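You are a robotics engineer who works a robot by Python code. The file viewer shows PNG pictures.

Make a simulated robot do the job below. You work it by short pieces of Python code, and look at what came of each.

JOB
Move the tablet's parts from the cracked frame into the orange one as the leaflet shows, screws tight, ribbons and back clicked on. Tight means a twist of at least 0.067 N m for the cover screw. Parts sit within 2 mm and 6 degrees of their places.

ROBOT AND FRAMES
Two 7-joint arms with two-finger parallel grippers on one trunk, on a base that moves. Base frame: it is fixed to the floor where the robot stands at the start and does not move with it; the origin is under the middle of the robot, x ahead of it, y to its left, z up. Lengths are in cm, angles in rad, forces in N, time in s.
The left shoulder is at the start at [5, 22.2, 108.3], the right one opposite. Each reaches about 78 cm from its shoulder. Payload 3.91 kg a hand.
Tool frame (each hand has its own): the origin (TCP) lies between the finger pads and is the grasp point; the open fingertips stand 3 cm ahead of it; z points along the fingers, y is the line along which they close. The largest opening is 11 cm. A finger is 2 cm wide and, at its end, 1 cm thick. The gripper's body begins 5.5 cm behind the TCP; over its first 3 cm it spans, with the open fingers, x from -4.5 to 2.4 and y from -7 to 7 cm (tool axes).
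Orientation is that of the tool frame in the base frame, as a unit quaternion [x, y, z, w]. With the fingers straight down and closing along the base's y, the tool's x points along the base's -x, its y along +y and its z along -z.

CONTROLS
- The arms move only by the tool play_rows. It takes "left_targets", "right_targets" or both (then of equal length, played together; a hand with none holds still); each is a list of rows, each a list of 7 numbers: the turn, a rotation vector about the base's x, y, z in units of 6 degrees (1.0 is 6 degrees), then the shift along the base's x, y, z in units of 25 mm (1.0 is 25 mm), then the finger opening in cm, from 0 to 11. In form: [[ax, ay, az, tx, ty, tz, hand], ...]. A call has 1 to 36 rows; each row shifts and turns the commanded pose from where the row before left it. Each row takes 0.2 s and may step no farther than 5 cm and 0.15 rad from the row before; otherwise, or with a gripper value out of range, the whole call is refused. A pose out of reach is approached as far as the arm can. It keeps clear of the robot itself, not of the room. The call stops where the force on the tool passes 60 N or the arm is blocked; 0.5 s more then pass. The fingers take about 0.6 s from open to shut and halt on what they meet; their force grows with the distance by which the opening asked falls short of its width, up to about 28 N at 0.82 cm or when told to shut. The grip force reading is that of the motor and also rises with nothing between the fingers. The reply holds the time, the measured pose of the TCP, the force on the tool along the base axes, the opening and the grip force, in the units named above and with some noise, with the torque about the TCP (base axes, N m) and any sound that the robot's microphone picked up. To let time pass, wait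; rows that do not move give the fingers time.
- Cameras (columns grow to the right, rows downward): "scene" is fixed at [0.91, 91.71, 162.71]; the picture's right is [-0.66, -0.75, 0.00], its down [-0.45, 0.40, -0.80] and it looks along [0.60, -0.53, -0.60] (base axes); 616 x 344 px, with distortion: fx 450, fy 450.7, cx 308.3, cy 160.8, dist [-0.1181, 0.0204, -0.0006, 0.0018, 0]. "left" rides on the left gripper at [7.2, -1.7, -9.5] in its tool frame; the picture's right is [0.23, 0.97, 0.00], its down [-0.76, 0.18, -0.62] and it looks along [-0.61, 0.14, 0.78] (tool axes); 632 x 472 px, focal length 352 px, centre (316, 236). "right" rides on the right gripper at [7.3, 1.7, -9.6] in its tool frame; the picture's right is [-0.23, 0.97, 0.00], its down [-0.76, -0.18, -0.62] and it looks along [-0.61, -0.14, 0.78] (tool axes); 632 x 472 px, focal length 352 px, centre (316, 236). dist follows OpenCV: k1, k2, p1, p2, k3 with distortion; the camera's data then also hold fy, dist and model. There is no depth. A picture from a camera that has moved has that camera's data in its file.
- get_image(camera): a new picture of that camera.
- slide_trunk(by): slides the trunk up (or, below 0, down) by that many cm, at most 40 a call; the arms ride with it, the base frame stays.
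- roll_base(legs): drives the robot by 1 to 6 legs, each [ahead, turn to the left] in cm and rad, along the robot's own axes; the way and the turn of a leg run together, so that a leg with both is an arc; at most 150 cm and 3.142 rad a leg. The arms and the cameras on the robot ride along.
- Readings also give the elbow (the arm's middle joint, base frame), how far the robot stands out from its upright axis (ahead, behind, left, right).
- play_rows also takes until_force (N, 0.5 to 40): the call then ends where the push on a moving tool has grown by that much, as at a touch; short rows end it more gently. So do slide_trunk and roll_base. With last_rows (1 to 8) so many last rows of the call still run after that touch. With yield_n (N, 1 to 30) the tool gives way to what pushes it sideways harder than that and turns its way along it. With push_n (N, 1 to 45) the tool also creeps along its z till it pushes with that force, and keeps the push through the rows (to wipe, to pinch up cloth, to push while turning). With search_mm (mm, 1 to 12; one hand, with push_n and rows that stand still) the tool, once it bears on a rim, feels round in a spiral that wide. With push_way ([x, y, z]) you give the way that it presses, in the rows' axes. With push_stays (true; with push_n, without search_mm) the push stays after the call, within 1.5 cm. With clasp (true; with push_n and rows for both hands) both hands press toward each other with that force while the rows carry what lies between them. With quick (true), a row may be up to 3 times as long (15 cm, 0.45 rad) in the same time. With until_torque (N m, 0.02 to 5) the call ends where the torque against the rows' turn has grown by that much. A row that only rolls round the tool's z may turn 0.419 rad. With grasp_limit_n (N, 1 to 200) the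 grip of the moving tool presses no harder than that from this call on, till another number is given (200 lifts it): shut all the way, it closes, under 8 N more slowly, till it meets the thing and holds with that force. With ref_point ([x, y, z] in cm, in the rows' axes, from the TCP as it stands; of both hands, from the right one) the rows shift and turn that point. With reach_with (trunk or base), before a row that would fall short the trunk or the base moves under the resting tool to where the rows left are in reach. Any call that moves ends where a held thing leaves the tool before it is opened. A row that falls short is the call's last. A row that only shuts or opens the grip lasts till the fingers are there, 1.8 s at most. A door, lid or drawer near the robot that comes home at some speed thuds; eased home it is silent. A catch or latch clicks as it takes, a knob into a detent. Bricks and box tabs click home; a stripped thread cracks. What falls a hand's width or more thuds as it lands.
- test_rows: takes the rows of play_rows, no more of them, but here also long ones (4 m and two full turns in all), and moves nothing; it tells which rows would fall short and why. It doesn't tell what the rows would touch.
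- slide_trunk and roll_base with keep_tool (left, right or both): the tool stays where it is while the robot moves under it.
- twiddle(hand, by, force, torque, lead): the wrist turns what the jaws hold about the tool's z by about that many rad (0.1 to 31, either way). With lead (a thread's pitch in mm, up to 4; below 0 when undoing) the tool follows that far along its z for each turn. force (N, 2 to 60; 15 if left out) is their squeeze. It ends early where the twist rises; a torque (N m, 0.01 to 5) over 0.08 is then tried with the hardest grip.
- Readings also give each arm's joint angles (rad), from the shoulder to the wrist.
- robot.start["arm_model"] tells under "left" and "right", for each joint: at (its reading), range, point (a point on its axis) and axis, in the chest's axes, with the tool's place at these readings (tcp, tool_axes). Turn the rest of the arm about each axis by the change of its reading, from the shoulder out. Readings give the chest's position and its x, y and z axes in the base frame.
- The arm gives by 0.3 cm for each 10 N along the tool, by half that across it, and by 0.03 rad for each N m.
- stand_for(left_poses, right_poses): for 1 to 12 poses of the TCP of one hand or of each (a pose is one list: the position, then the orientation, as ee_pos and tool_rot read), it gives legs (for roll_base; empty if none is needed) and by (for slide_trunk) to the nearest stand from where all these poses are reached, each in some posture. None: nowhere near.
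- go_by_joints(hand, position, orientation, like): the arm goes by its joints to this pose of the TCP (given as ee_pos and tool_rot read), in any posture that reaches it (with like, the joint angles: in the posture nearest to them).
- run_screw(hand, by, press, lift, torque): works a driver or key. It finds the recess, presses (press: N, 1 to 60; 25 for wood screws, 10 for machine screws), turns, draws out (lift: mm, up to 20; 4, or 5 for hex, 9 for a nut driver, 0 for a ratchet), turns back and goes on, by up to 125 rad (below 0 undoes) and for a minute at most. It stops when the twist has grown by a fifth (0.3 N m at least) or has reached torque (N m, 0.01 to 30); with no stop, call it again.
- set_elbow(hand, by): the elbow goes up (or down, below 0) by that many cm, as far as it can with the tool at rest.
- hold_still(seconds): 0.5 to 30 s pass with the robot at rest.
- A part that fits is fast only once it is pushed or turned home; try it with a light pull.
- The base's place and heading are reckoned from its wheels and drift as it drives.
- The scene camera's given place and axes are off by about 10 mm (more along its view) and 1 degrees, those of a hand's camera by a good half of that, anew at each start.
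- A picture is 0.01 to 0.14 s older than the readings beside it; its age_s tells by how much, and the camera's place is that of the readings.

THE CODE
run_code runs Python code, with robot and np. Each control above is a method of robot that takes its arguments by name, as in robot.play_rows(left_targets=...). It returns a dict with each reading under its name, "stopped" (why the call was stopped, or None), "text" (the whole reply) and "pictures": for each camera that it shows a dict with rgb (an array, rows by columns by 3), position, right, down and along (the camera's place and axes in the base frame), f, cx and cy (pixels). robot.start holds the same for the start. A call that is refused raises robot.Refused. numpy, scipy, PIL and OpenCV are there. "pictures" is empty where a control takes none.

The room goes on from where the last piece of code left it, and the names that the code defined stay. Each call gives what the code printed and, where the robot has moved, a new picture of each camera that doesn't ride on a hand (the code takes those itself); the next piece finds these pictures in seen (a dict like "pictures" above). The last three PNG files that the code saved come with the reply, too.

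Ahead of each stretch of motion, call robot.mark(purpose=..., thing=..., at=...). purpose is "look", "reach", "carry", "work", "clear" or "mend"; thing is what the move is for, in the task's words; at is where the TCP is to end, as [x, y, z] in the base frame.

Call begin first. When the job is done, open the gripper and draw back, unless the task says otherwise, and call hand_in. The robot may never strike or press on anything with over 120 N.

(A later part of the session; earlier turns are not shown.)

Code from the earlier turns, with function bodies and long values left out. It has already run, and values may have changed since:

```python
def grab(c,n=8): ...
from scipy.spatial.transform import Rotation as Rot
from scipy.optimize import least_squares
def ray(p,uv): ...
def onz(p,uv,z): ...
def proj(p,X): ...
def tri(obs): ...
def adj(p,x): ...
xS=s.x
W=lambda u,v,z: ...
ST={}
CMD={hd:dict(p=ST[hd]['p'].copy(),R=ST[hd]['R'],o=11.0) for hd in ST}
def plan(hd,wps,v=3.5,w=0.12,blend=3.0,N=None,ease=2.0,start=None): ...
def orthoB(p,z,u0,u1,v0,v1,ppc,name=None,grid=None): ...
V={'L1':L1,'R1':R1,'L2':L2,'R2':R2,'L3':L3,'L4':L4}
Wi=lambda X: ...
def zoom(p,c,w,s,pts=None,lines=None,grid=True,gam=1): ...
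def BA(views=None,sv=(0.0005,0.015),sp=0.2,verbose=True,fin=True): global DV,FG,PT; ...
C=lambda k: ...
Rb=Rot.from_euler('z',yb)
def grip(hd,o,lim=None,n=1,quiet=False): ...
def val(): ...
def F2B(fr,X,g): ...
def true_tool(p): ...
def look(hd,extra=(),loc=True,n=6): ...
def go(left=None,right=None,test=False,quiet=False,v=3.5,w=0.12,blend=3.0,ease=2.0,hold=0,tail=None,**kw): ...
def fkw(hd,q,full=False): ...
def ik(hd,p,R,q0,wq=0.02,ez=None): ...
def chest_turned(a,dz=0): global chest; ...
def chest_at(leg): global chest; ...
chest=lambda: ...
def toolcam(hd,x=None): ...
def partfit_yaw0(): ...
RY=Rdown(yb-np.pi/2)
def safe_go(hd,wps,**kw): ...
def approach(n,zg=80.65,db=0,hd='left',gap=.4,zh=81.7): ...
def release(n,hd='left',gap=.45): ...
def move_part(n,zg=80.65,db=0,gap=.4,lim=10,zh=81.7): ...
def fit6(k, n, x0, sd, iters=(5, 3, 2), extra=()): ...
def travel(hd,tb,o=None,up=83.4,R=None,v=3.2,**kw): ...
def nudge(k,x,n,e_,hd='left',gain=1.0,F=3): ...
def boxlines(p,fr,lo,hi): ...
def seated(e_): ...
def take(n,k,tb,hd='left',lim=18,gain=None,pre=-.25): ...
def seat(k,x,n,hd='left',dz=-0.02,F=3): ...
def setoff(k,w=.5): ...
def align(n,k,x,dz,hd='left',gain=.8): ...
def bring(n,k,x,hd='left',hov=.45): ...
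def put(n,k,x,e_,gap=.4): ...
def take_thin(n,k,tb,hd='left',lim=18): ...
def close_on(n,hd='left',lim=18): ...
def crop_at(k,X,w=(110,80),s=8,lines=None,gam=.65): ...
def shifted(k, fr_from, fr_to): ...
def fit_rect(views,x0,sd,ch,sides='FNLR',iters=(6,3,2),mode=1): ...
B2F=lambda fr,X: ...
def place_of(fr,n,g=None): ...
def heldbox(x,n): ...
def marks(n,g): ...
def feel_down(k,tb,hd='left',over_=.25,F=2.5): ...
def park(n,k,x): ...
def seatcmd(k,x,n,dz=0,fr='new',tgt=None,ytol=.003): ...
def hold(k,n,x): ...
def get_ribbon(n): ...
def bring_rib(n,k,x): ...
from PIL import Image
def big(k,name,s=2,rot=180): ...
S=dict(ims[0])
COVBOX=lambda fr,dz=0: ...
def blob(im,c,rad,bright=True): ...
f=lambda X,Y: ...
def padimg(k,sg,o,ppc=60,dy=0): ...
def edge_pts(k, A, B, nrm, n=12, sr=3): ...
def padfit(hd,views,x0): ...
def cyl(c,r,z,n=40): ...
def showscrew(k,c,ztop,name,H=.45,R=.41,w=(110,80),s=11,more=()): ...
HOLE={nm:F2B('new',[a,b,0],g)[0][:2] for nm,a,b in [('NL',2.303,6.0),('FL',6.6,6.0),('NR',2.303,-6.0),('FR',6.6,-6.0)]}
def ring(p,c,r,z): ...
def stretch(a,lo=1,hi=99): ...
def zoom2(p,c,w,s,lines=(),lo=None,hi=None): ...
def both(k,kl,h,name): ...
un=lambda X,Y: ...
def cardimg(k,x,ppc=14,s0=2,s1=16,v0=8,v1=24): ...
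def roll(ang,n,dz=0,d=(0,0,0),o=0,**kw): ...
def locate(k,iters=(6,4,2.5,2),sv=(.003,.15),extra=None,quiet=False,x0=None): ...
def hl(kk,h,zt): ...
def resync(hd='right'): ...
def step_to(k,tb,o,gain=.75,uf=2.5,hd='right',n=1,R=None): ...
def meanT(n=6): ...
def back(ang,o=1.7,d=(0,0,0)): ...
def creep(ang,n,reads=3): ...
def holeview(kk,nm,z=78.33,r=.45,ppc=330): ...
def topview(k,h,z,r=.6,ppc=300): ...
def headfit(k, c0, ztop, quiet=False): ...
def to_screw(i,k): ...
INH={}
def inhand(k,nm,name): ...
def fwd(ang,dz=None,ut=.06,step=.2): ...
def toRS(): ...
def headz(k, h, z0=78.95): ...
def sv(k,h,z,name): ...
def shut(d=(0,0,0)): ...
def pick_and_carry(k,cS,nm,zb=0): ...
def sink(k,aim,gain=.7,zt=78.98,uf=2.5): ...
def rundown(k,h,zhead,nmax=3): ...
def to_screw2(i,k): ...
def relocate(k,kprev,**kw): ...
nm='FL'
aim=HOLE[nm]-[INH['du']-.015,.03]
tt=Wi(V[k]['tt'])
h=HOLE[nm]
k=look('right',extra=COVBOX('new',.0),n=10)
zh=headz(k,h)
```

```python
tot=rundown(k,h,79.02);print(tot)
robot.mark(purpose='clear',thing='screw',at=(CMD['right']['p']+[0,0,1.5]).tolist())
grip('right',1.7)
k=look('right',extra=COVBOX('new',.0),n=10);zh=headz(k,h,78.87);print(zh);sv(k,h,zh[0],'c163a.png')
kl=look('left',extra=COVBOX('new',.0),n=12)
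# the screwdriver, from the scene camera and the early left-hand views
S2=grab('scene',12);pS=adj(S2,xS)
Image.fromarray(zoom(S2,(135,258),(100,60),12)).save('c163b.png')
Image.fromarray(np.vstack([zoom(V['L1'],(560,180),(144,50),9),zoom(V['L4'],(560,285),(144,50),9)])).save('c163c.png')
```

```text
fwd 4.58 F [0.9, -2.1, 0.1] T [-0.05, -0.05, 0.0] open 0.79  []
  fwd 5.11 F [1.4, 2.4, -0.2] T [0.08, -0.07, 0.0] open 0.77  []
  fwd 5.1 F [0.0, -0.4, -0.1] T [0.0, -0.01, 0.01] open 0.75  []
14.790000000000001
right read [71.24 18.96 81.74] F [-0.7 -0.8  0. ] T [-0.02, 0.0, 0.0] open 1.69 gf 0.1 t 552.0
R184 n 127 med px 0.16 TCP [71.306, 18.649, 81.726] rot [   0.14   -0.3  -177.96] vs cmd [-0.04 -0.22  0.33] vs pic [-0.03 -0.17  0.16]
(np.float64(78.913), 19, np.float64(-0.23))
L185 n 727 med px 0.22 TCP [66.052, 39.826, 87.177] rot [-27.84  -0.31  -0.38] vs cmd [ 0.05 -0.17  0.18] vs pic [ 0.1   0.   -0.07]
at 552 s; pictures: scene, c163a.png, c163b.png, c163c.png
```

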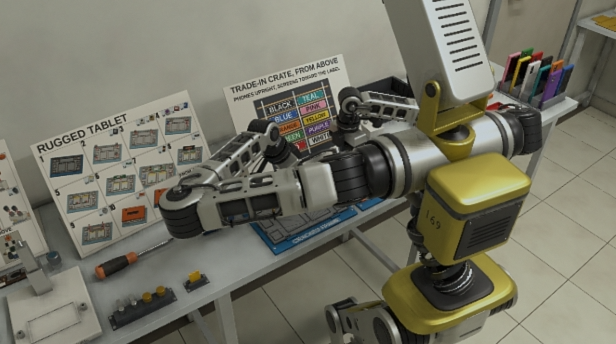

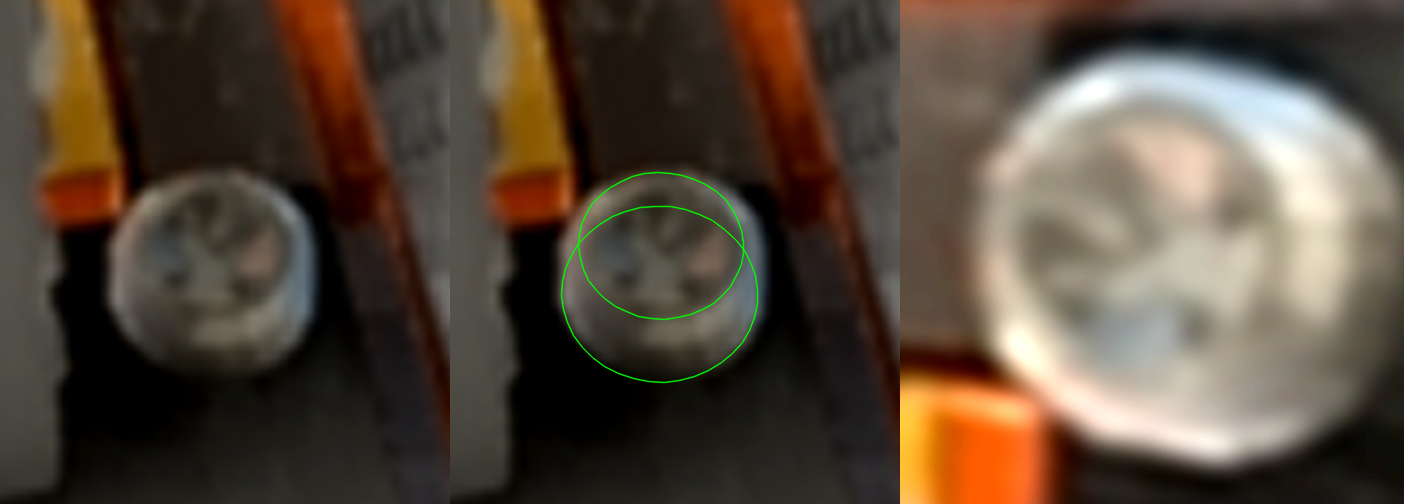

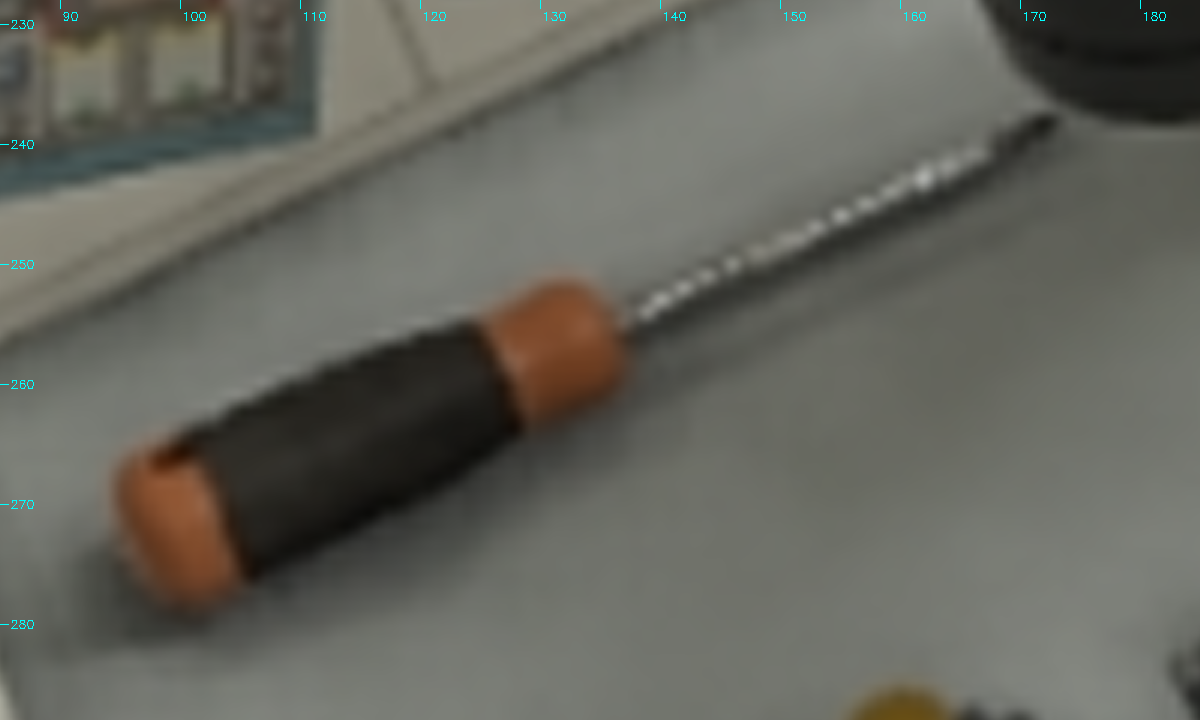

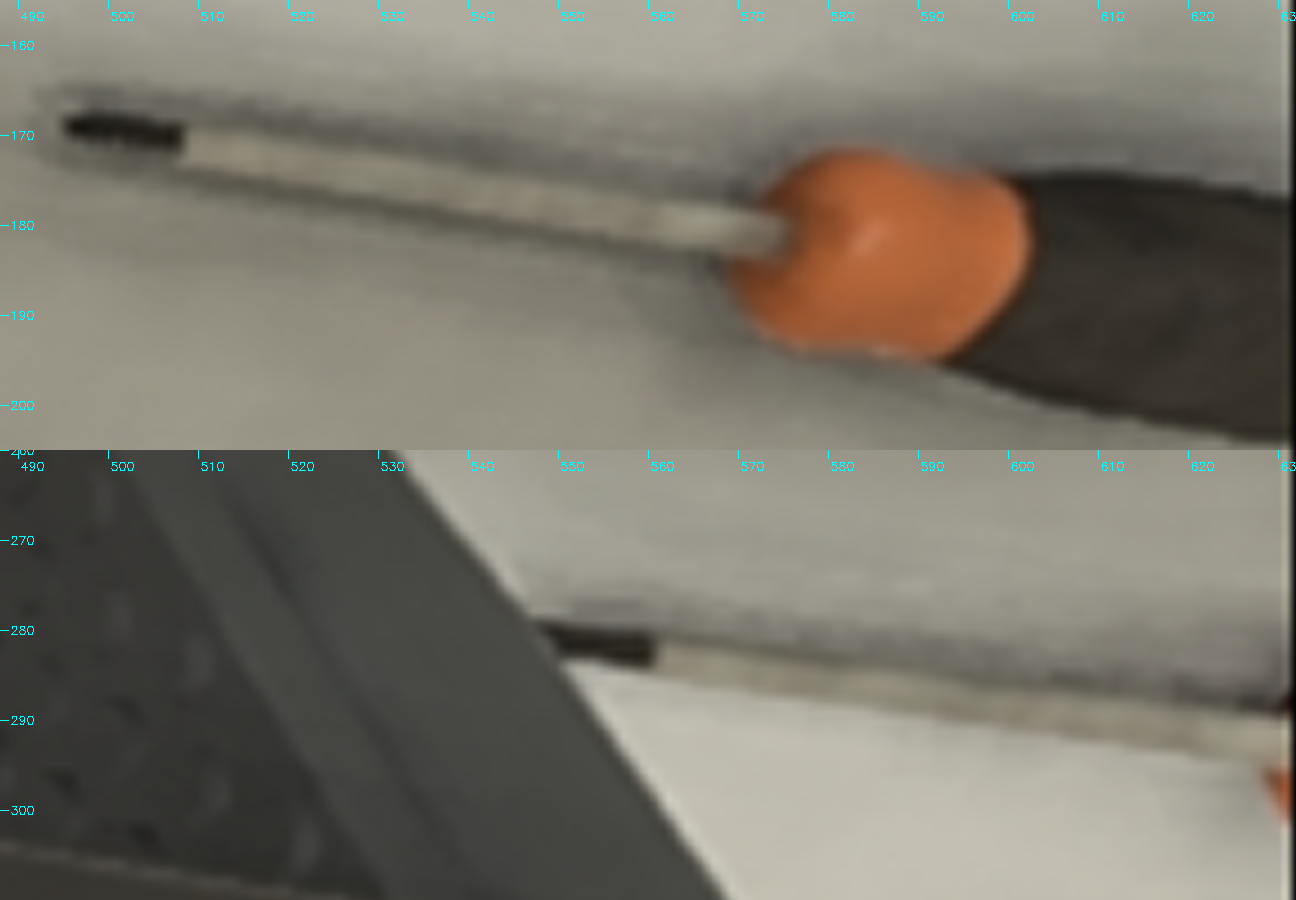

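```python
locate('L4',quiet=True)
X,e=tri([(C('L1'),(508.3,170.2)),(C('L4'),(560.7,282.2))]);print('bit end',Wi(X),e)
zax=Wi(X)[2]
for z in (zax,77.5):
    print(z,[Wi(onz(C('L1'),q,z)).round(2).tolist() for q in [(495,169),(508.3,170.2),(574,181),(597,184)]])
# refit the scene camera on known points
Image.fromarray(zoom(S,(300,215),(160,110),8)).save('c164a.png')
print(Wi(pS['position']))
```

```text
bit end [72.86 74.36 76.79] [0.0179119720191628, 0.017911972019153434]
76.78567057199061 [[73.12, 72.66, 76.79], [72.87, 74.34, 76.79], [72.21, 83.27, 76.79], [71.88, 86.4, 76.79]]
77.5 [[72.85, 72.17, 77.5], [72.6, 73.83, 77.5], [71.96, 82.59, 77.5], [71.63, 85.66, 77.5]]
[-12.65  93.57 162.99]
at 552 s; pictures: c164a.png
```

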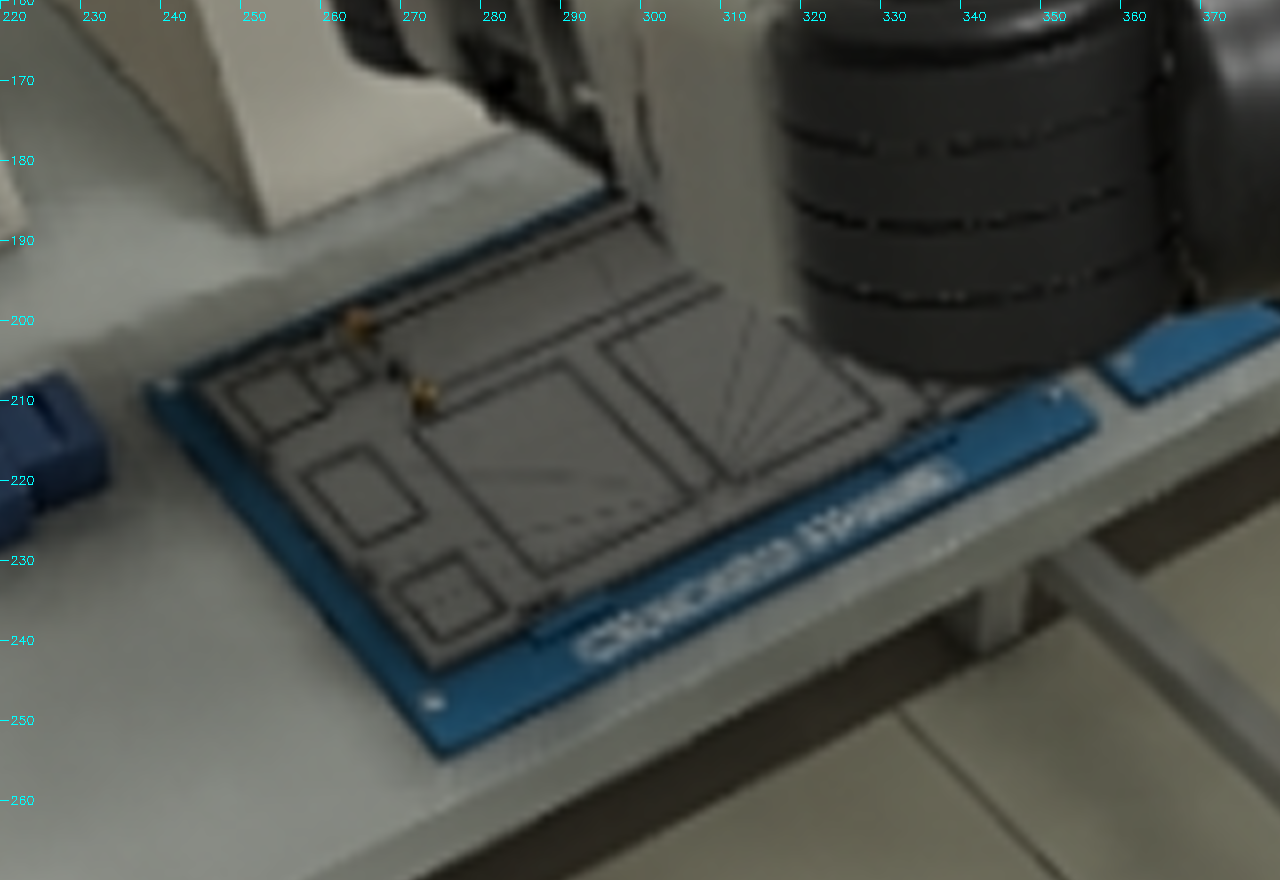

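```python
g=val()
pts=[(F2B('old',[8.58,12.4,76.92],g)[0],(241.3,208.3)),(F2B('old',[-8.59,12.4,76.92],g)[0],(274.2,247.8)),(F2B('old',[-8.59,-12.4,76.92],g)[0],(352,209.3)),(F2B('new',[-8.59,12.4,76.92],g)[0],(360.5,205)),
(F2B('old',[6.6,6,78.27],g)[0],(264.7,199.6)),(F2B('old',[2.3,6,78.27],g)[0],(273.2,208.2)),(np.array([72.86,74.36,76.79]),(167.8,240.3)),
(F2B('new',[6.6,-6,78.27],g)[0],(300+372/5-.4,20+666/5-.4)),(F2B('new',[2.3,-6,78.27],g)[0],(300+417/5-.4,20+704/5-.4)),(F2B('new',[6.6,6,78.27],g)[0],(300+226/5-.4,20+732/5-.4)),(F2B('new',[2.3,6,78.27],g)[0],(300+267/5-.4,20+770/5-.4)),(np.array([67.49,-4.48,77.8]),(300+539/5-.4,20+646/5-.4))]
XX=Rb.apply(np.array([a for a,b in pts]));UV=np.array([b for a,b in pts])
s=least_squares(lambda x:np.r_[(proj(adj(S,x),XX)-UV).ravel()/.4,x[:3]/.02,x[3:]/1.2],np.zeros(6));xS=s.x;print(xS.round(3),(s.fun[:-6]*.4).round(1))
pS=adj(S,xS)
for nm_,uv,z in [('tip',(173,237.7),76.7),('collar front',(136,256),77.2),('collar/grip',(126.5,259),77.3),('grip/cap',(103,271),77.55),('butt',(96.5,274.5),77.6)]:
    print(nm_,Wi(onz(pS,uv,z)).round(2))
for nm_,uv,z in [('leaflet BL',(82,258.5),76.1),('leaflet BR',(224,190),76.1),('micro base far-right',(78.5,266.5),78.5),('micro base near-right',(101,332),78.5),('yellow card',(194.5,272),80),('rack',(160.5,290),79.5)]:
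    print(nm_,Wi(onz(pS,uv,z)).round(2))
print(ray(pS,(188,89))[0], [Wi(pS['position']+ray(pS,(188,89))[0]*t).round(1).tolist() for t in (110,120,130)])
im=orthoB(pS,76.1,50,90,55,115,18,grid=5);Image.fromarray(im).save('c165a.png')
```

```text
[-0.01  0.02 -0.01  0.34 -0.2  -1.61] [ 0.  -0.1  0.1 -0.4 -0.5  0.3 -0.2  0.2  0.3  0.3 -0.1  0.6 -0.  -0.   0.1  0.2  0.3 -0.6 -0.3 -0.2  0.5 -0.5 -0.2  0.3]
tip [73.08 72.88 76.7 ]
collar front [71.71 83.05 77.2 ]
collar/grip [71.93 85.37 77.3 ]
grip/cap [71.03 91.38 77.55]
butt [70.76 93.02 77.6 ]
leaflet BL [79.27 94.89 76.1 ]
leaflet BR [83.5  53.18 76.1 ]
micro base far-right [74.63 96.12 78.5 ]
micro base near-right [54.07 96.3  78.5 ]
yellow card [57.02 73.45 80.  ]
rack [56.83 81.82 79.5 ]
[ 0.8  -0.39 -0.45] [[82.3, 59.7, 111.2], [90.8, 56.9, 106.7], [99.2, 54.0, 102.1]]
at 552 s; pictures: c165a.png
```

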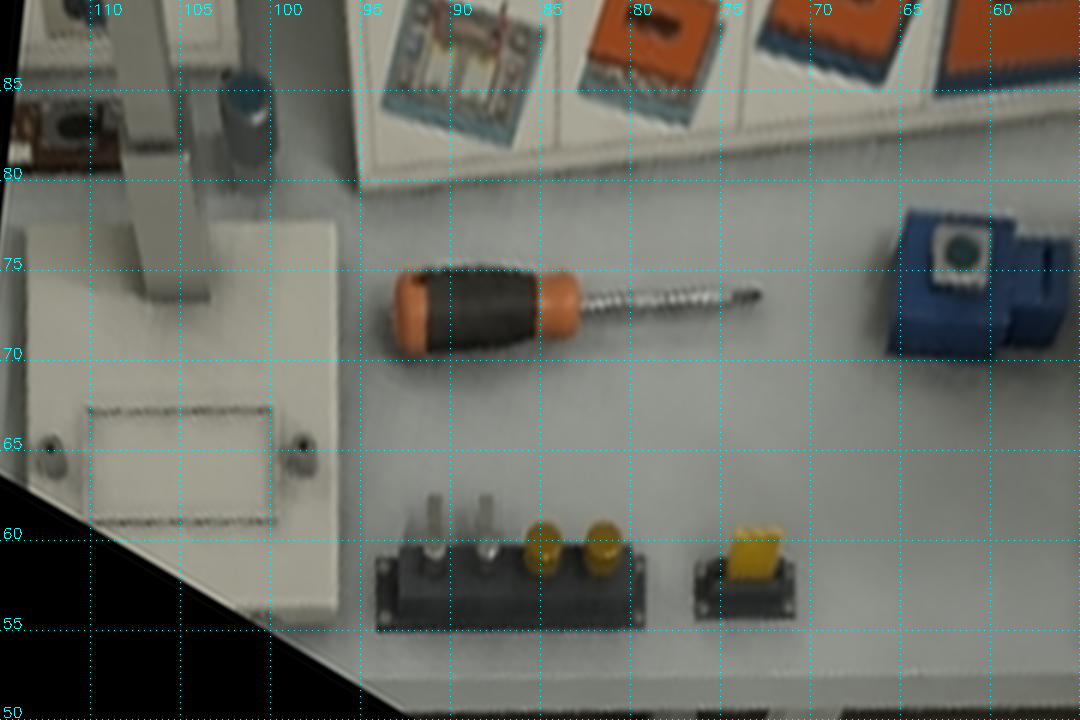

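```python
def Rax(x,z):
    x=np.array(x,float);z=np.array(z,float);z/=np.linalg.norm(z);x=x-z*(x@z);x/=np.linalg.norm(x)
    return Rb*Rot.from_matrix(np.c_[x,np.cross(z,x),z])
az=lambda d:np.array([np.cos(np.radians(d)),np.sin(np.radians(d)),0])
DT=np.array([73.1,72.7,76.7]);DB=np.array([70.9,93.0,77.6]);dax=(DB-DT)/np.linalg.norm(DB-DT)
Gp=DB-8.3*dax;print(Gp)
RD=Rax([dax[0],dax[1],0],[0,0,-1])
print('shoulders',[Wi(fkw(hd,ST[hd]['q'],True)[2][1]) for hd in ('left','right')])
def ikpath(hd,wps,q0,n=14,verbose=True,start=None):
    rows,_=plan(hd,wps,N=n*3,ease=0,start=start);st=start or CMD[hd];p=st['p'].copy();R=st['R'];q=q0.copy();out=[]
    for i,x in enumerate(rows):
        p=p+x[3:6]*2.5;R=Rot.from_rotvec(x[:3]*np.radians(6))*R;q,e=ik(hd,p,R,q);out.append(q)
        if verbose and i%3==2: print('  ',q.round(2),round(e,2),'tcp',Wi(p).round(0),'elbow',Wi(fkw(hd,q,True)[2][3]).round(0))
    return q,dict(p=p,R=R,o=5)
qg,stg=ikpath('left',[(W(67,60,91),RY,5,6),(W(Gp[0],Gp[1],88),RD,5,3),(W(Gp[0],Gp[1],79.5),RD,5)],ST['left']['q'],6)
for H,phi in [((63,30,94),-90),((64,30,95),-75)]:
    RH=Rax([0,0,1],az(phi));Rm=Rax([-.35,.35,.87],[.8,.2,-.45])
    Rm=Rax([0,0,1],az(10))
    print(H,phi)
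    q,st=ikpath('left',[(W(Gp[0]-2,Gp[1]-2,88),RD,2,3),(W(68,62,95),Rm,2,5),(W(*H),RH,2)],qg,10,start=stg)
    for a in (-110,-120):
        print('right',a,ik('right',W(H[0],H[1],H[2]+5),Rax(az(a),[0,0,-1]),np.array([1.5,.2,-1.7,1.7,-1.6,1.4,-2.4])))
```

```text
[71.79 84.76 77.23]
shoulders [array([ 38.88,  47.36, 108.27]), array([ 29.97,   3.82, 108.27])]
   [ 0.94  1.53 -0.97  2.27  1.7  -1.34 -0.66] 0.0 tcp [66. 49. 89.] elbow [ 48.  76. 107.]
   [ 0.95  1.67 -0.95  2.2   1.67 -1.5  -0.83] 0.0 tcp [67. 57. 90.] elbow [ 44.  77. 110.]
   [ 0.94  1.79 -1.    2.01  1.67 -1.47 -1.09] 0.0 tcp [68. 66. 90.] elbow [ 42.  77. 112.]
   [ 0.92  1.8  -1.06  1.71  1.69 -1.43 -1.37] 0.0 tcp [70. 75. 89.] elbow [ 41.  77. 112.]
   [ 0.91  1.71 -1.07  1.33  1.69 -1.44 -1.63] 0.0 tcp [72. 83. 88.] elbow [ 44.  77. 110.]
   [ 0.81  1.61 -1.21  1.19  1.75 -1.22 -1.71] 0.0 tcp [72. 85. 80.] elbow [ 46.  76. 108.]
(63, 30, 94) -90
   [ 0.87  1.84 -1.11  1.57  1.68 -1.29 -1.56] 0.0 tcp [70. 81. 88.] elbow [ 41.  77. 113.]
   [ 0.89  2.01 -1.17  2.    1.31 -1.05 -1.36] 0.0 tcp [69. 77. 90.] elbow [ 37.  76. 116.]
   [ 0.94  2.09 -1.3   2.33  0.75 -0.97 -1.11] 0.0 tcp [69. 73. 91.] elbow [ 34.  76. 117.]
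   [ 2.42  2.5  -2.3   2.5   0.29 -1.23 -2.01] 0.69 tcp [69. 69. 93.] elbow [29. 69. 90.]
   [ 2.19  2.56 -2.43  2.5  -0.21 -0.71 -1.86] 2.39 tcp [68. 65. 94.] elbow [24. 68. 93.]
   [ 2.04  2.56 -2.52  2.5  -0.91 -0.41 -1.42] 1.76 tcp [68. 60. 95.] elbow [22. 69. 96.]
   [ 2.04  2.56 -2.51  2.5  -2.45 -0.06  0.13] 1.63 tcp [67. 53. 95.] elbow [22. 69. 96.]
   [ 1.96  2.24 -2.55  2.5  -2.85 -0.21  0.59] 0.61 tcp [65. 45. 94.] elbow [ 28.  74. 100.]
   [ 1.9   1.74 -2.56  2.44 -2.49 -0.38  0.32] 0.0 tcp [64. 38. 94.] elbow [ 42.  77. 105.]
   [ 1.84  1.22 -2.48  2.28 -2.4  -0.59  0.36] 0.0 tcp [63. 30. 94.] elbow [ 56.  72. 110.]
right -110 (array([ 1.77, -0.06, -1.43,  1.62, -1.37,  1.69, -2.86]), np.float64(1.5999771641347126e-05))
right -120 (array([ 1.77, -0.06, -1.44,  1.62, -1.36,  1.68, -2.69]), np.float64(1.3670789450417369e-05))
(64, 30, 95) -75
   [ 0.87  1.83 -1.11  1.54  1.69 -1.31 -1.56] 0.0 tcp [70. 82. 88.] elbow [ 41.  77. 113.]
   [ 0.88  2.   -1.16  1.95  1.37 -1.07 -1.39] 0.0 tcp [69. 78. 90.] elbow [ 37.  76. 116.]
   [ 0.92  2.08 -1.26  2.27  0.87 -0.97 -1.15] 0.0 tcp [69. 74. 91.] elbow [ 35.  76. 117.]
   [ 0.98  2.1  -1.45  2.49  0.26 -1.02 -0.96] 0.0 tcp [69. 70. 92.] elbow [ 33.  76. 116.]
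   [ 2.28  2.56 -2.38  2.5   0.01 -0.86 -1.98] 2.28 tcp [68. 66. 94.] elbow [25. 68. 92.]
   [ 2.09  2.56 -2.52  2.5  -0.72 -0.55 -1.57] 1.73 tcp [68. 62. 95.] elbow [23. 68. 95.]
   [ 2.05  2.56 -2.55  2.5  -1.15 -0.2  -1.2 ] 2.45 tcp [67. 55. 95.] elbow [22. 69. 96.]
   [ 1.83  2.12 -2.56  2.5  -1.74 -0.38 -0.52] 2.4 tcp [66. 47. 95.] elbow [ 31.  76. 103.]
   [ 1.83  1.74 -2.56  2.5  -1.78 -0.42 -0.41] 1.25 tcp [65. 38. 95.] elbow [ 42.  77. 106.]
   [ 1.83  1.28 -2.5   2.43 -1.79 -0.5  -0.25] 0.0 tcp [64. 30. 95.] elbow [ 54.  73. 109.]
right -110 (array([ 1.78, -0.07, -1.42,  1.57, -1.36,  1.71, -2.9 ]), np.float64(1.8112891453487758e-05))
right -120 (array([ 1.79, -0.06, -1.43,  1.57, -1.35,  1.7 , -2.73]), np.float64(1.568931850645087e-05))
at 552 s; pictures: none, as the robot has not moved
```

```python
RD2=Rax([-dax[0],-dax[1],0],[0,0,-1])
Rdn=lambda a:Rax(az(a),[0,0,-1])
wl=[(W(66,52,92),Rdn(20),6,5),(W(68,70,92),Rdn(-50),6,5),(W(Gp[0],Gp[1],86),RD2,5,3),(W(Gp[0],Gp[1],79.5),RD2,5)]
qg,stg=ikpath('left',wl,ST['left']['q'],8)
def pitch(R,deg,axis=(1,0,0)): return Rot.from_rotvec(Rb.apply(np.array(axis,float)*np.radians(deg)))*R
for H,phi in [((63,30,94),-90)]:
    RH=Rax([0,0,-1],az(phi))
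    wb=[(W(Gp[0]-1,Gp[1]-1,88),RD2,2,3),(W(67,70,93),Rdn(-5),2,5),(W(65,52,95),pitch(Rdn(70),-25),2,5),(W(*H),RH,2)]
    q,st=ikpath('left',wb,qg,12,start=stg)
    for a in (-110,-130,180):
        print('right',a,ik('right',W(H[0],H[1],H[2]+5),Rdn(a),np.array([1.5,.2,-1.7,1.7,-1.6,1.4,-2.4])))
```

```text
[ 0.96  1.37 -0.98  2.26  1.7  -1.38 -0.93] 0.0 tcp [66. 44. 89.] elbow [ 51.  74. 105.]
   [ 1.02  1.39 -0.95  2.26  1.69 -1.57 -1.32] 0.0 tcp [66. 48. 90.] elbow [ 51.  74. 106.]
   [ 1.05  1.46 -0.94  2.29  1.62 -1.68 -1.72] 0.0 tcp [66. 52. 91.] elbow [ 50.  75. 107.]
   [ 1.04  1.64 -0.95  2.22  1.65 -1.62 -2.35] 0.0 tcp [67. 57. 92.] elbow [ 45.  77. 109.]
   [ 2.07  1.74 -1.92  2.1   1.57 -1.74 -2.99] 0.21 tcp [67. 63. 92.] elbow [ 42.  77. 106.]
   [-0.27  2.56 -0.69  2.28  1.48 -0.25 -2.99] 10.62 tcp [68. 69. 92.] elbow [ 50.  63. 131.]
   [-0.37  2.32 -0.71  1.52 -0.4   0.81 -1.78] 0.0 tcp [70. 80. 88.] elbow [ 52.  68. 126.]
   [-0.69  2.03 -0.44  1.19 -0.5   0.82 -2.03] 0.0 tcp [72. 85. 80.] elbow [ 53.  72. 117.]
   [-0.37  2.24 -0.71  1.39 -0.42  0.88 -1.97] 0.0 tcp [71. 83. 88.] elbow [ 51.  69. 124.]
   [-0.37  2.39 -0.77  1.55 -0.29  0.81 -1.65] 0.0 tcp [70. 80. 90.] elbow [ 52.  67. 127.]
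   [-0.38  2.54 -0.81  1.71 -0.14  0.74 -1.35] 0.0 tcp [69. 76. 91.] elbow [ 52.  63. 130.]
   [-0.24  2.56 -0.76  1.85 -0.34  0.73 -0.78] 0.0 tcp [68. 73. 92.] elbow [ 49.  63. 131.]
   [-0.14  2.56 -0.69  1.96 -0.48  0.77 -0.25] 0.0 tcp [67. 69. 93.] elbow [ 47.  64. 132.]
   [-0.11  2.56 -0.62  2.01 -0.41  0.85  0.11] 0.0 tcp [66. 64. 94.] elbow [ 47.  64. 132.]
   [-0.09  2.56 -0.56  2.07 -0.31  0.86  0.45] 0.0 tcp [66. 60. 94.] elbow [ 46.  64. 132.]
   [-0.06  2.56 -0.52  2.16 -0.2   0.81  0.78] 0.0 tcp [65. 55. 95.] elbow [ 45.  64. 132.]
   [-0.04  2.48 -0.46  2.24 -0.05  0.75  0.98] 0.0 tcp [65. 50. 95.] elbow [ 45.  65. 131.]
   [-0.1   2.23 -0.36  2.27  0.08  0.71  0.98] 0.0 tcp [64. 43. 95.] elbow [ 47.  70. 126.]
   [-0.4   1.91 -0.08  2.3   0.18  0.59  0.94] 0.0 tcp [64. 37. 94.] elbow [ 50.  74. 116.]
   [-1.14  2.03  0.45  2.28  0.91  0.69  0.22] 0.0 tcp [63. 30. 94.] elbow [ 57.  70. 112.]
right -110 (array([ 1.77, -0.06, -1.43,  1.62, -1.37,  1.69, -2.86]), np.float64(1.5999771641347126e-05))
right -130 (array([ 1.78, -0.06, -1.45,  1.62, -1.35,  1.67, -2.52]), np.float64(1.1925213908531621e-05))
right 180 (array([ 1.84, -0.05, -1.5 ,  1.62, -1.3 ,  1.61, -1.66]), np.float64(1.678389799198834e-05))
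at 552 s; pictures: none, as the robot has not moved
```

```python
wl=[(W(66,52,92),Rdn(150),6,5),(W(68,70,92),Rdn(215),6,5),(W(Gp[0],Gp[1],86),RD2,5,3),(W(Gp[0],Gp[1],79.5),RD2,5)]
qg,stg=ikpath('left',wl,ST['left']['q'],8)
H=(63,30,94);RH=Rax([0,0,-1],az(-90))
wb=[(W(Gp[0]-1,Gp[1]-1,88),RD2,2,3),(W(68,70,93),Rdn(190),2,5),(W(66,50,95),pitch(Rdn(110),-25),2,5),(W(*H),RH,2)]
q,st=ikpath('left',wb,qg,12,start=stg)
```

```text
[ 0.96  1.44 -0.98  2.36  1.59 -1.32 -0.07] 0.0 tcp [66. 45. 89.] elbow [ 50.  75. 106.]
   [ 1.02  1.47 -0.94  2.34  1.6  -1.55  0.3 ] 0.0 tcp [66. 49. 91.] elbow [ 49.  75. 107.]
   [ 1.04  1.57 -0.94  2.26  1.64 -1.65  0.56] 0.0 tcp [66. 55. 92.] elbow [ 47.  76. 108.]
   [ 1.03  1.75 -0.99  2.13  1.67 -1.56  0.72] 0.0 tcp [67. 62. 92.] elbow [ 42.  77. 111.]
   [ 1.01  1.83 -1.04  1.94  1.69 -1.51  0.9 ] 0.0 tcp [68. 69. 92.] elbow [ 40.  77. 112.]
   [ 0.98  1.82 -1.1   1.71  1.69 -1.45  1.12] 0.0 tcp [69. 75. 90.] elbow [ 41.  77. 112.]
   [ 0.95  1.74 -1.13  1.43  1.69 -1.41  1.35] 0.0 tcp [71. 82. 87.] elbow [ 43.  77. 111.]
   [ 0.85  1.6  -1.25  1.19  1.75 -1.22  1.44] 0.0 tcp [72. 85. 80.] elbow [ 46.  76. 108.]
   [ 0.93  1.75 -1.11  1.39  1.71 -1.42  1.46] 0.0 tcp [71. 83. 88.] elbow [ 43.  77. 111.]
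   [ 0.95  1.79 -1.09  1.54  1.7  -1.45  1.2 ] 0.0 tcp [70. 80. 90.] elbow [ 41.  77. 112.]
   [ 0.97  1.83 -1.07  1.69  1.7  -1.47  0.95] 0.0 tcp [69. 76. 91.] elbow [ 41.  77. 112.]
   [ 1.    1.84 -1.04  1.81  1.71 -1.5   0.7 ] 0.0 tcp [69. 73. 92.] elbow [ 40.  77. 113.]
   [ 1.02  1.84 -1.02  1.93  1.72 -1.52  0.45] 0.0 tcp [68. 69. 93.] elbow [ 40.  77. 112.]
   [ 1.07  1.86 -1.03  2.06  1.8  -1.45  0.21] 0.0 tcp [67. 64. 94.] elbow [ 39.  77. 112.]
   [ 1.12  1.83 -1.04  2.15  1.88 -1.39 -0.04] 0.0 tcp [67. 59. 94.] elbow [ 40.  77. 112.]
   [ 1.15  1.76 -1.04  2.21  1.95 -1.36 -0.28] 0.0 tcp [66. 54. 95.] elbow [ 42.  77. 111.]
   [ 1.16  1.69 -1.06  2.25  2.03 -1.26 -0.51] 0.0 tcp [66. 49. 95.] elbow [ 44.  77. 110.]
   [ 1.13  1.7  -1.21  2.33  2.23 -0.86 -0.78] 0.0 tcp [65. 42. 95.] elbow [ 43.  77. 110.]
   [ 1.06  1.59 -1.38  2.35  2.62 -0.53 -1.34] 0.0 tcp [64. 36. 94.] elbow [ 46.  76. 108.]
   [ 0.29  1.25 -0.76  2.28  2.85 -0.47 -1.84] 0.0 tcp [63. 30. 94.] elbow [49. 74. 98.]
at 552 s; pictures: none, as the robot has not moved
```

```python
s2=np.sqrt(.5);H=np.array([64,30,90.]);tipdir=np.array([0,s2,-s2])
RHL=Rax(tipdir,[0,-s2,-s2]);RHR=Rax([-1,0,0],tipdir)
wb=[(W(Gp[0]-1,Gp[1]-1,88),RD2,2,3),(W(68,70,92),Rdn(200),2,5),(W(66,50,93),pitch(Rdn(125),-18),2,5),(W(*H),RHL,2)]
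q,st=ikpath('left',wb,qg,10,start=stg)
p0=CMD['right']['p'];R0=CMD['right']['R'];a=toRS();Rz=lambda t:Rot.from_euler('z',t)*R0
Hw=H-17*tipdir;print(Hw,a)
wr=[(p0+[0,0,3],Rz(.15),1.7,1),(W(69,18,90),Rz(a*.36),3,3),(W(66,18,96),pitch(Rz(a*.7),12),4,3),(W(*Hw),RHR,4.6)]
qr,str_=ikpath('right',wr,ST['right']['q'],8)
ikpath('right',[(W(*(H-5*tipdir)),RHR,4.6)],qr,2,start=str_)
wl=[(W(66,52,92),Rdn(150),7,5),(W(68,70,92),Rdn(215),6,5),(W(Gp[0],Gp[1],88),RD2,5.5,3),(W(Gp[0],Gp[1],84.5),RD2,5.5)]
t=go(left=wl,right=wr,test=True,w=.14)
```

```text
[ 0.93  1.75 -1.11  1.4   1.71 -1.42  1.46] 0.0 tcp [71. 83. 88.] elbow [ 43.  77. 111.]
   [ 0.95  1.8  -1.1   1.57  1.71 -1.44  1.21] 0.0 tcp [70. 79. 89.] elbow [ 41.  77. 112.]
   [ 0.97  1.83 -1.08  1.73  1.7  -1.46  0.98] 0.0 tcp [69. 75. 91.] elbow [ 40.  77. 112.]
   [ 0.99  1.84 -1.05  1.87  1.7  -1.49  0.74] 0.0 tcp [68. 71. 91.] elbow [ 40.  77. 113.]
   [ 1.03  1.85 -1.04  2.02  1.74 -1.47  0.51] 0.0 tcp [68. 66. 92.] elbow [ 40.  77. 112.]
   [ 1.06  1.81 -1.03  2.14  1.79 -1.42  0.29] 0.0 tcp [67. 61. 92.] elbow [ 41.  77. 112.]
   [ 1.09  1.73 -1.02  2.22  1.83 -1.4   0.08] 0.0 tcp [67. 55. 93.] elbow [ 43.  77. 111.]
   [ 1.1   1.6  -1.01  2.27  1.85 -1.37 -0.12] 0.0 tcp [66. 49. 93.] elbow [ 46.  76. 109.]
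   [ 1.05  1.43 -1.05  2.38  1.74 -1.1  -0.18] 0.0 tcp [65. 40. 91.] elbow [ 50.  75. 106.]
   [ 0.97  1.16 -1.12  2.37  1.54 -0.9  -0.29] 0.0 tcp [64. 30. 90.] elbow [ 56.  71. 101.]
[ 64.    17.98 102.02] 4.667
   [ 1.22  0.2  -1.25  1.61 -1.92  1.82  2.04] 0.0 tcp [71. 19. 86.] elbow [57. -6. 99.]
   [ 1.28  0.23 -1.27  1.67 -1.83  1.82  1.49] 0.0 tcp [70. 18. 88.] elbow [ 57.  -7. 101.]
   [ 1.34  0.26 -1.27  1.73 -1.77  1.82  0.94] 0.0 tcp [69. 18. 90.] elbow [ 57.  -8. 102.]
   [ 1.37  0.32 -1.23  1.82 -1.71  1.78  0.39] 0.0 tcp [68. 18. 93.] elbow [ 56.  -9. 103.]
   [ 1.38  0.36 -1.18  1.86 -1.63  1.76 -0.19] 0.0 tcp [67. 18. 95.] elbow [ 56. -10. 104.]
   [ 1.35  0.43 -1.08  1.96 -1.59  1.69 -0.74] 0.0 tcp [66. 18. 97.] elbow [ 55. -12. 103.]
   [ 1.26  0.53 -0.94  2.04 -1.53  1.54 -1.32] 0.0 tcp [ 65.  18. 100.] elbow [ 52. -15. 101.]
   [ 1.14  0.55 -0.79  2.01 -1.36  1.49 -1.97] 0.0 tcp [ 64.  18. 102.] elbow [ 51. -15.  99.]
   [ 1.08  0.46 -0.9   2.02 -1.52  1.4  -1.95] 0.0 tcp [64. 22. 98.] elbow [ 52. -13.  96.]
   [ 1.02  0.37 -1.01  1.99 -1.67  1.32 -1.93] 0.0 tcp [64. 26. 94.] elbow [ 52. -10.  94.]
37 rows; every row is in reach
at 552 s; pictures: scene
```

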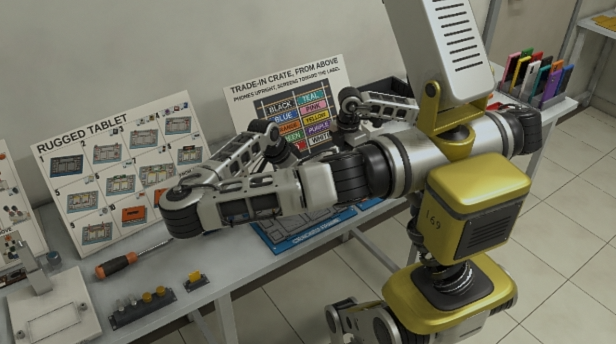

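```python
robot.mark(purpose='reach',thing='screwdriver',at=W(Gp[0],Gp[1],79.5).tolist())
r=go(left=wl,right=wr,w=.146)
print(ST['left']['q'],ST['right']['q'])
kd=look('left',loc=False,n=10);big(kd,'c166a.png')
DV[kd]=np.r_[0,0,0,Rb.apply([.08,-.03,-.06])]
Image.fromarray(orthoB(C(kd),77.4,66,78,74,98,45,grid=1)).save('c166b.png')
print(Wi(true_tool(C(kd))[0]))
```

```text
left read [71.83 84.74 84.75] F [-0.5 -0.7  0.6] T [-0.01, 0.0, 0.0] open 5.56 gf 0.1 t 559.5
right read [ 63.88  17.7  102.2 ] F [-0.7  0.  -0.6] T [0.06, 0.0, 0.04] open 4.55 gf 0.0 t 559.5
[ 0.86  1.66 -1.11  1.23  1.72 -1.36  1.45] [ 1.21  0.6  -0.87  2.01 -1.31  1.42 -1.98]
[71.71 84.72 84.58]
at 559 s; pictures: scene, c166a.png, c166b.png
```

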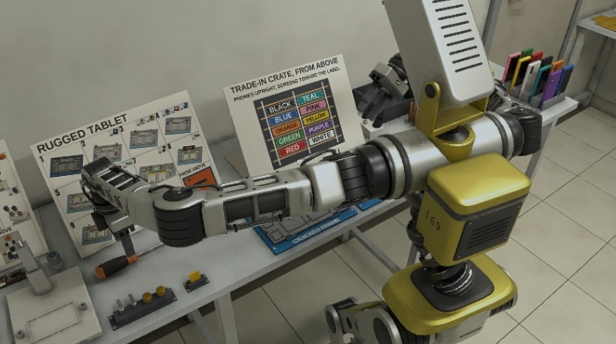

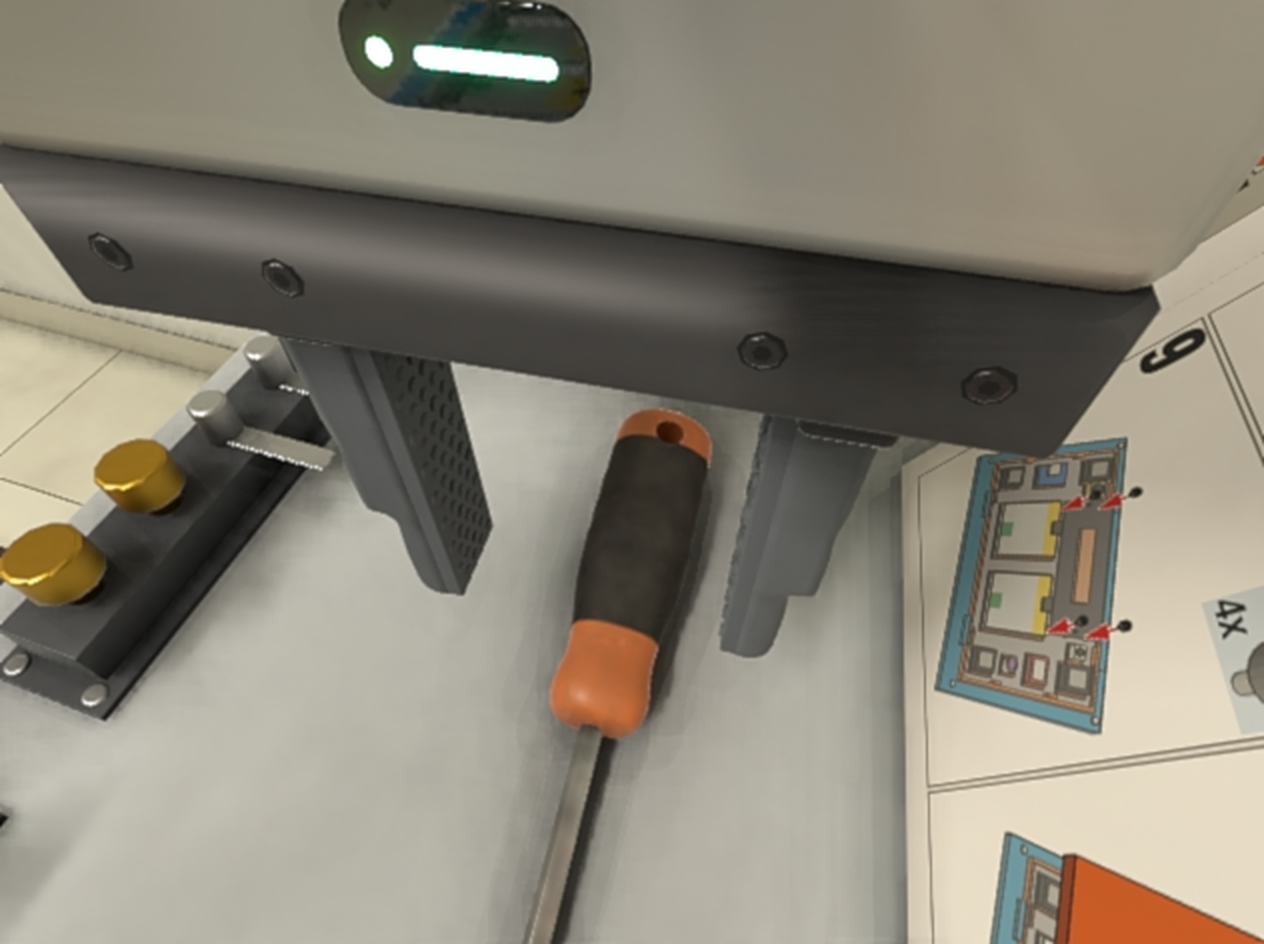

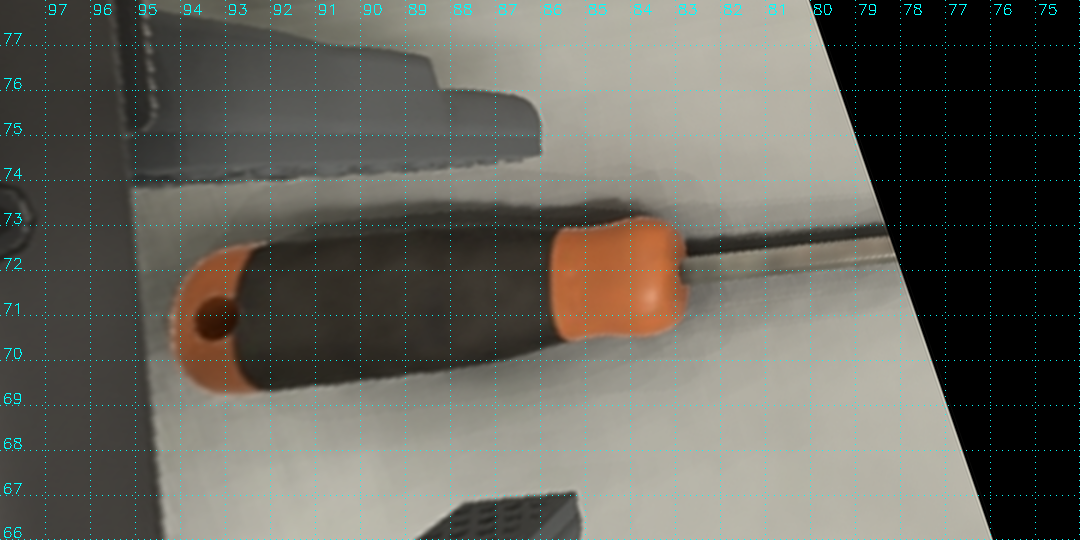

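```python
c=CMD['left']['p']+Rb.apply([.05,-.05,79.55-84.6])
r=go(left=[(c+[0,0,1.2],None,4.4,.3),(c,None,4.0)],v=.8,ease=1,until_force=4)
kd1=look('left',loc=False,n=6);DV[kd1]=DV[kd];print(Wi(true_tool(C(kd1))[0]))
assert not r['stopped']
grip('left',0.,200)
kd2=look('left',loc=False,n=10);DV[kd2]=DV[kd];print(Wi(true_tool(C(kd2))[0]))
DRV={'cmd':(CMD['left']['p'].copy(),CMD['left']['R']),'k':kd2}
Image.fromarray(np.hstack([zoom(V[kk],(320,160),(200,300),3,grid=False)[::-1,::-1] for kk in (kd1,kd2)])).save('c167a.png')
```

```text
left read [71.86 84.73 79.81] F [ 0.5  0.4 -0.5] T [-0.02, 0.03, -0.01] open 4.0 gf 0.2 t 562.0
[71.87 84.84 79.84]
left read [71.84 84.73 79.78] F [ 0.5 -0.  -0.4] T [0.01, -0.01, -0.01] open 2.67 gf 27.7 t 563.0
[71.85 84.84 79.82]
at 563 s; pictures: scene, c167a.png
```

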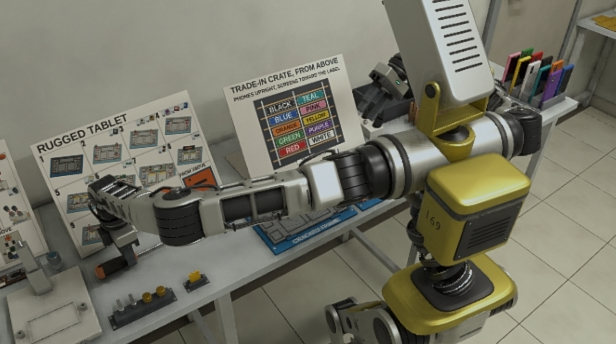

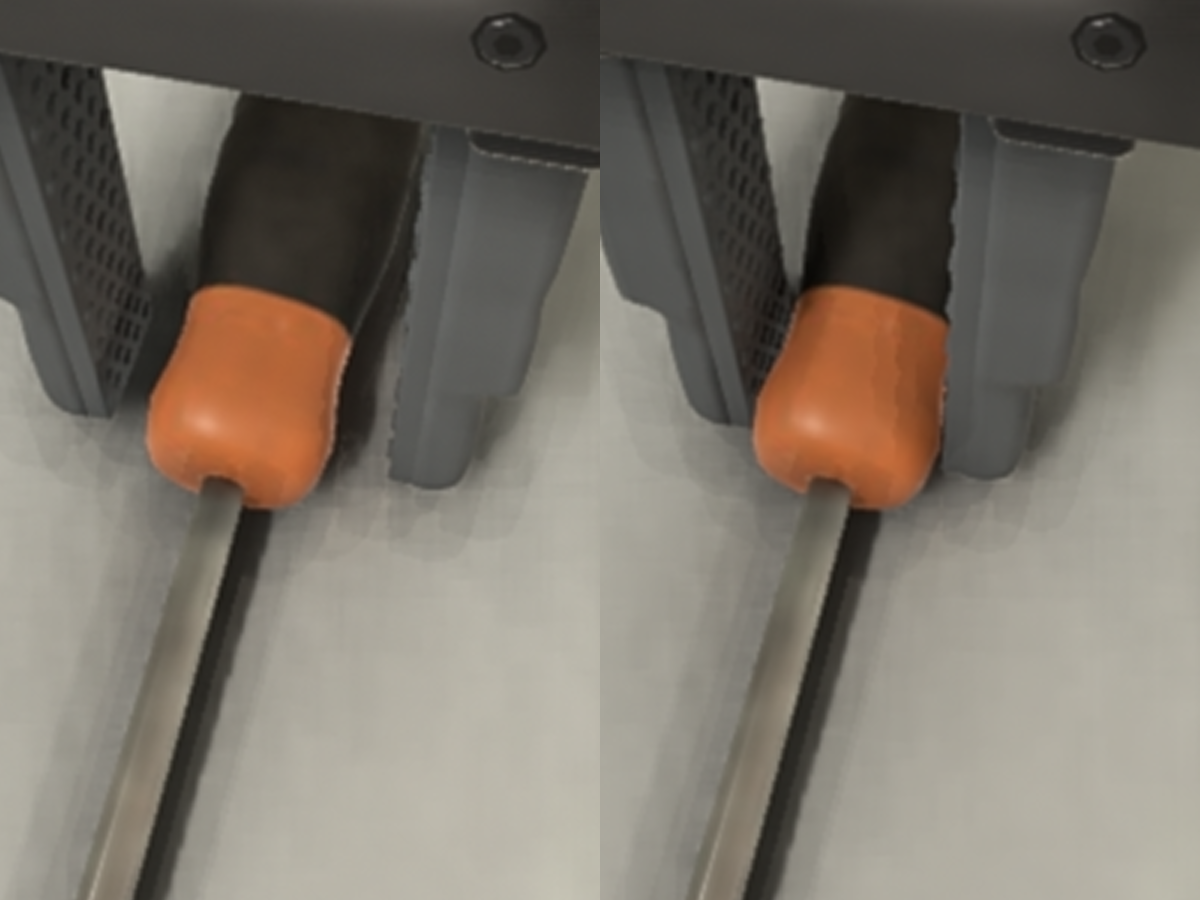

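```python
HL=H-2.3*np.array([0,-s2,-s2]);print(HL)
robot.mark(purpose='carry',thing='screwdriver',at=W(*HL).tolist())
r=go(left=[(CMD['left']['p']+[0,0,4],None,0)],v=1.2,ease=2,hold=2)
print(r.get('left_mean force'))
kd3=look('left',loc=False,n=10);DV[kd3]=DV[kd]
Image.fromarray(np.hstack([zoom(V[kk],(320,160),(200,300),3,grid=False)[::-1,::-1] for kk in (kd2,kd3)])).save('c168a.png')
wb=[(W(Gp[0]-1,Gp[1]-2,88.5),RD2,0,3),(W(68,70,92),Rdn(200),0,5),(W(66,50,94),pitch(Rdn(125),-18),0,5),(W(*HL),RHL,0)]
t=go(left=wb,test=True,w=.13,v=3)
```

```text
[64.   31.63 91.63]
left read [71.79 84.74 83.61] F [-0.2 -0.5 -0.8] T [0.03, 0.02, -0.01] open 2.67 gf 27.7 t 564.6
[0.14, -0.1, -0.45]
31 rows; every row is in reach
at 565 s; pictures: scene, c168a.png
```

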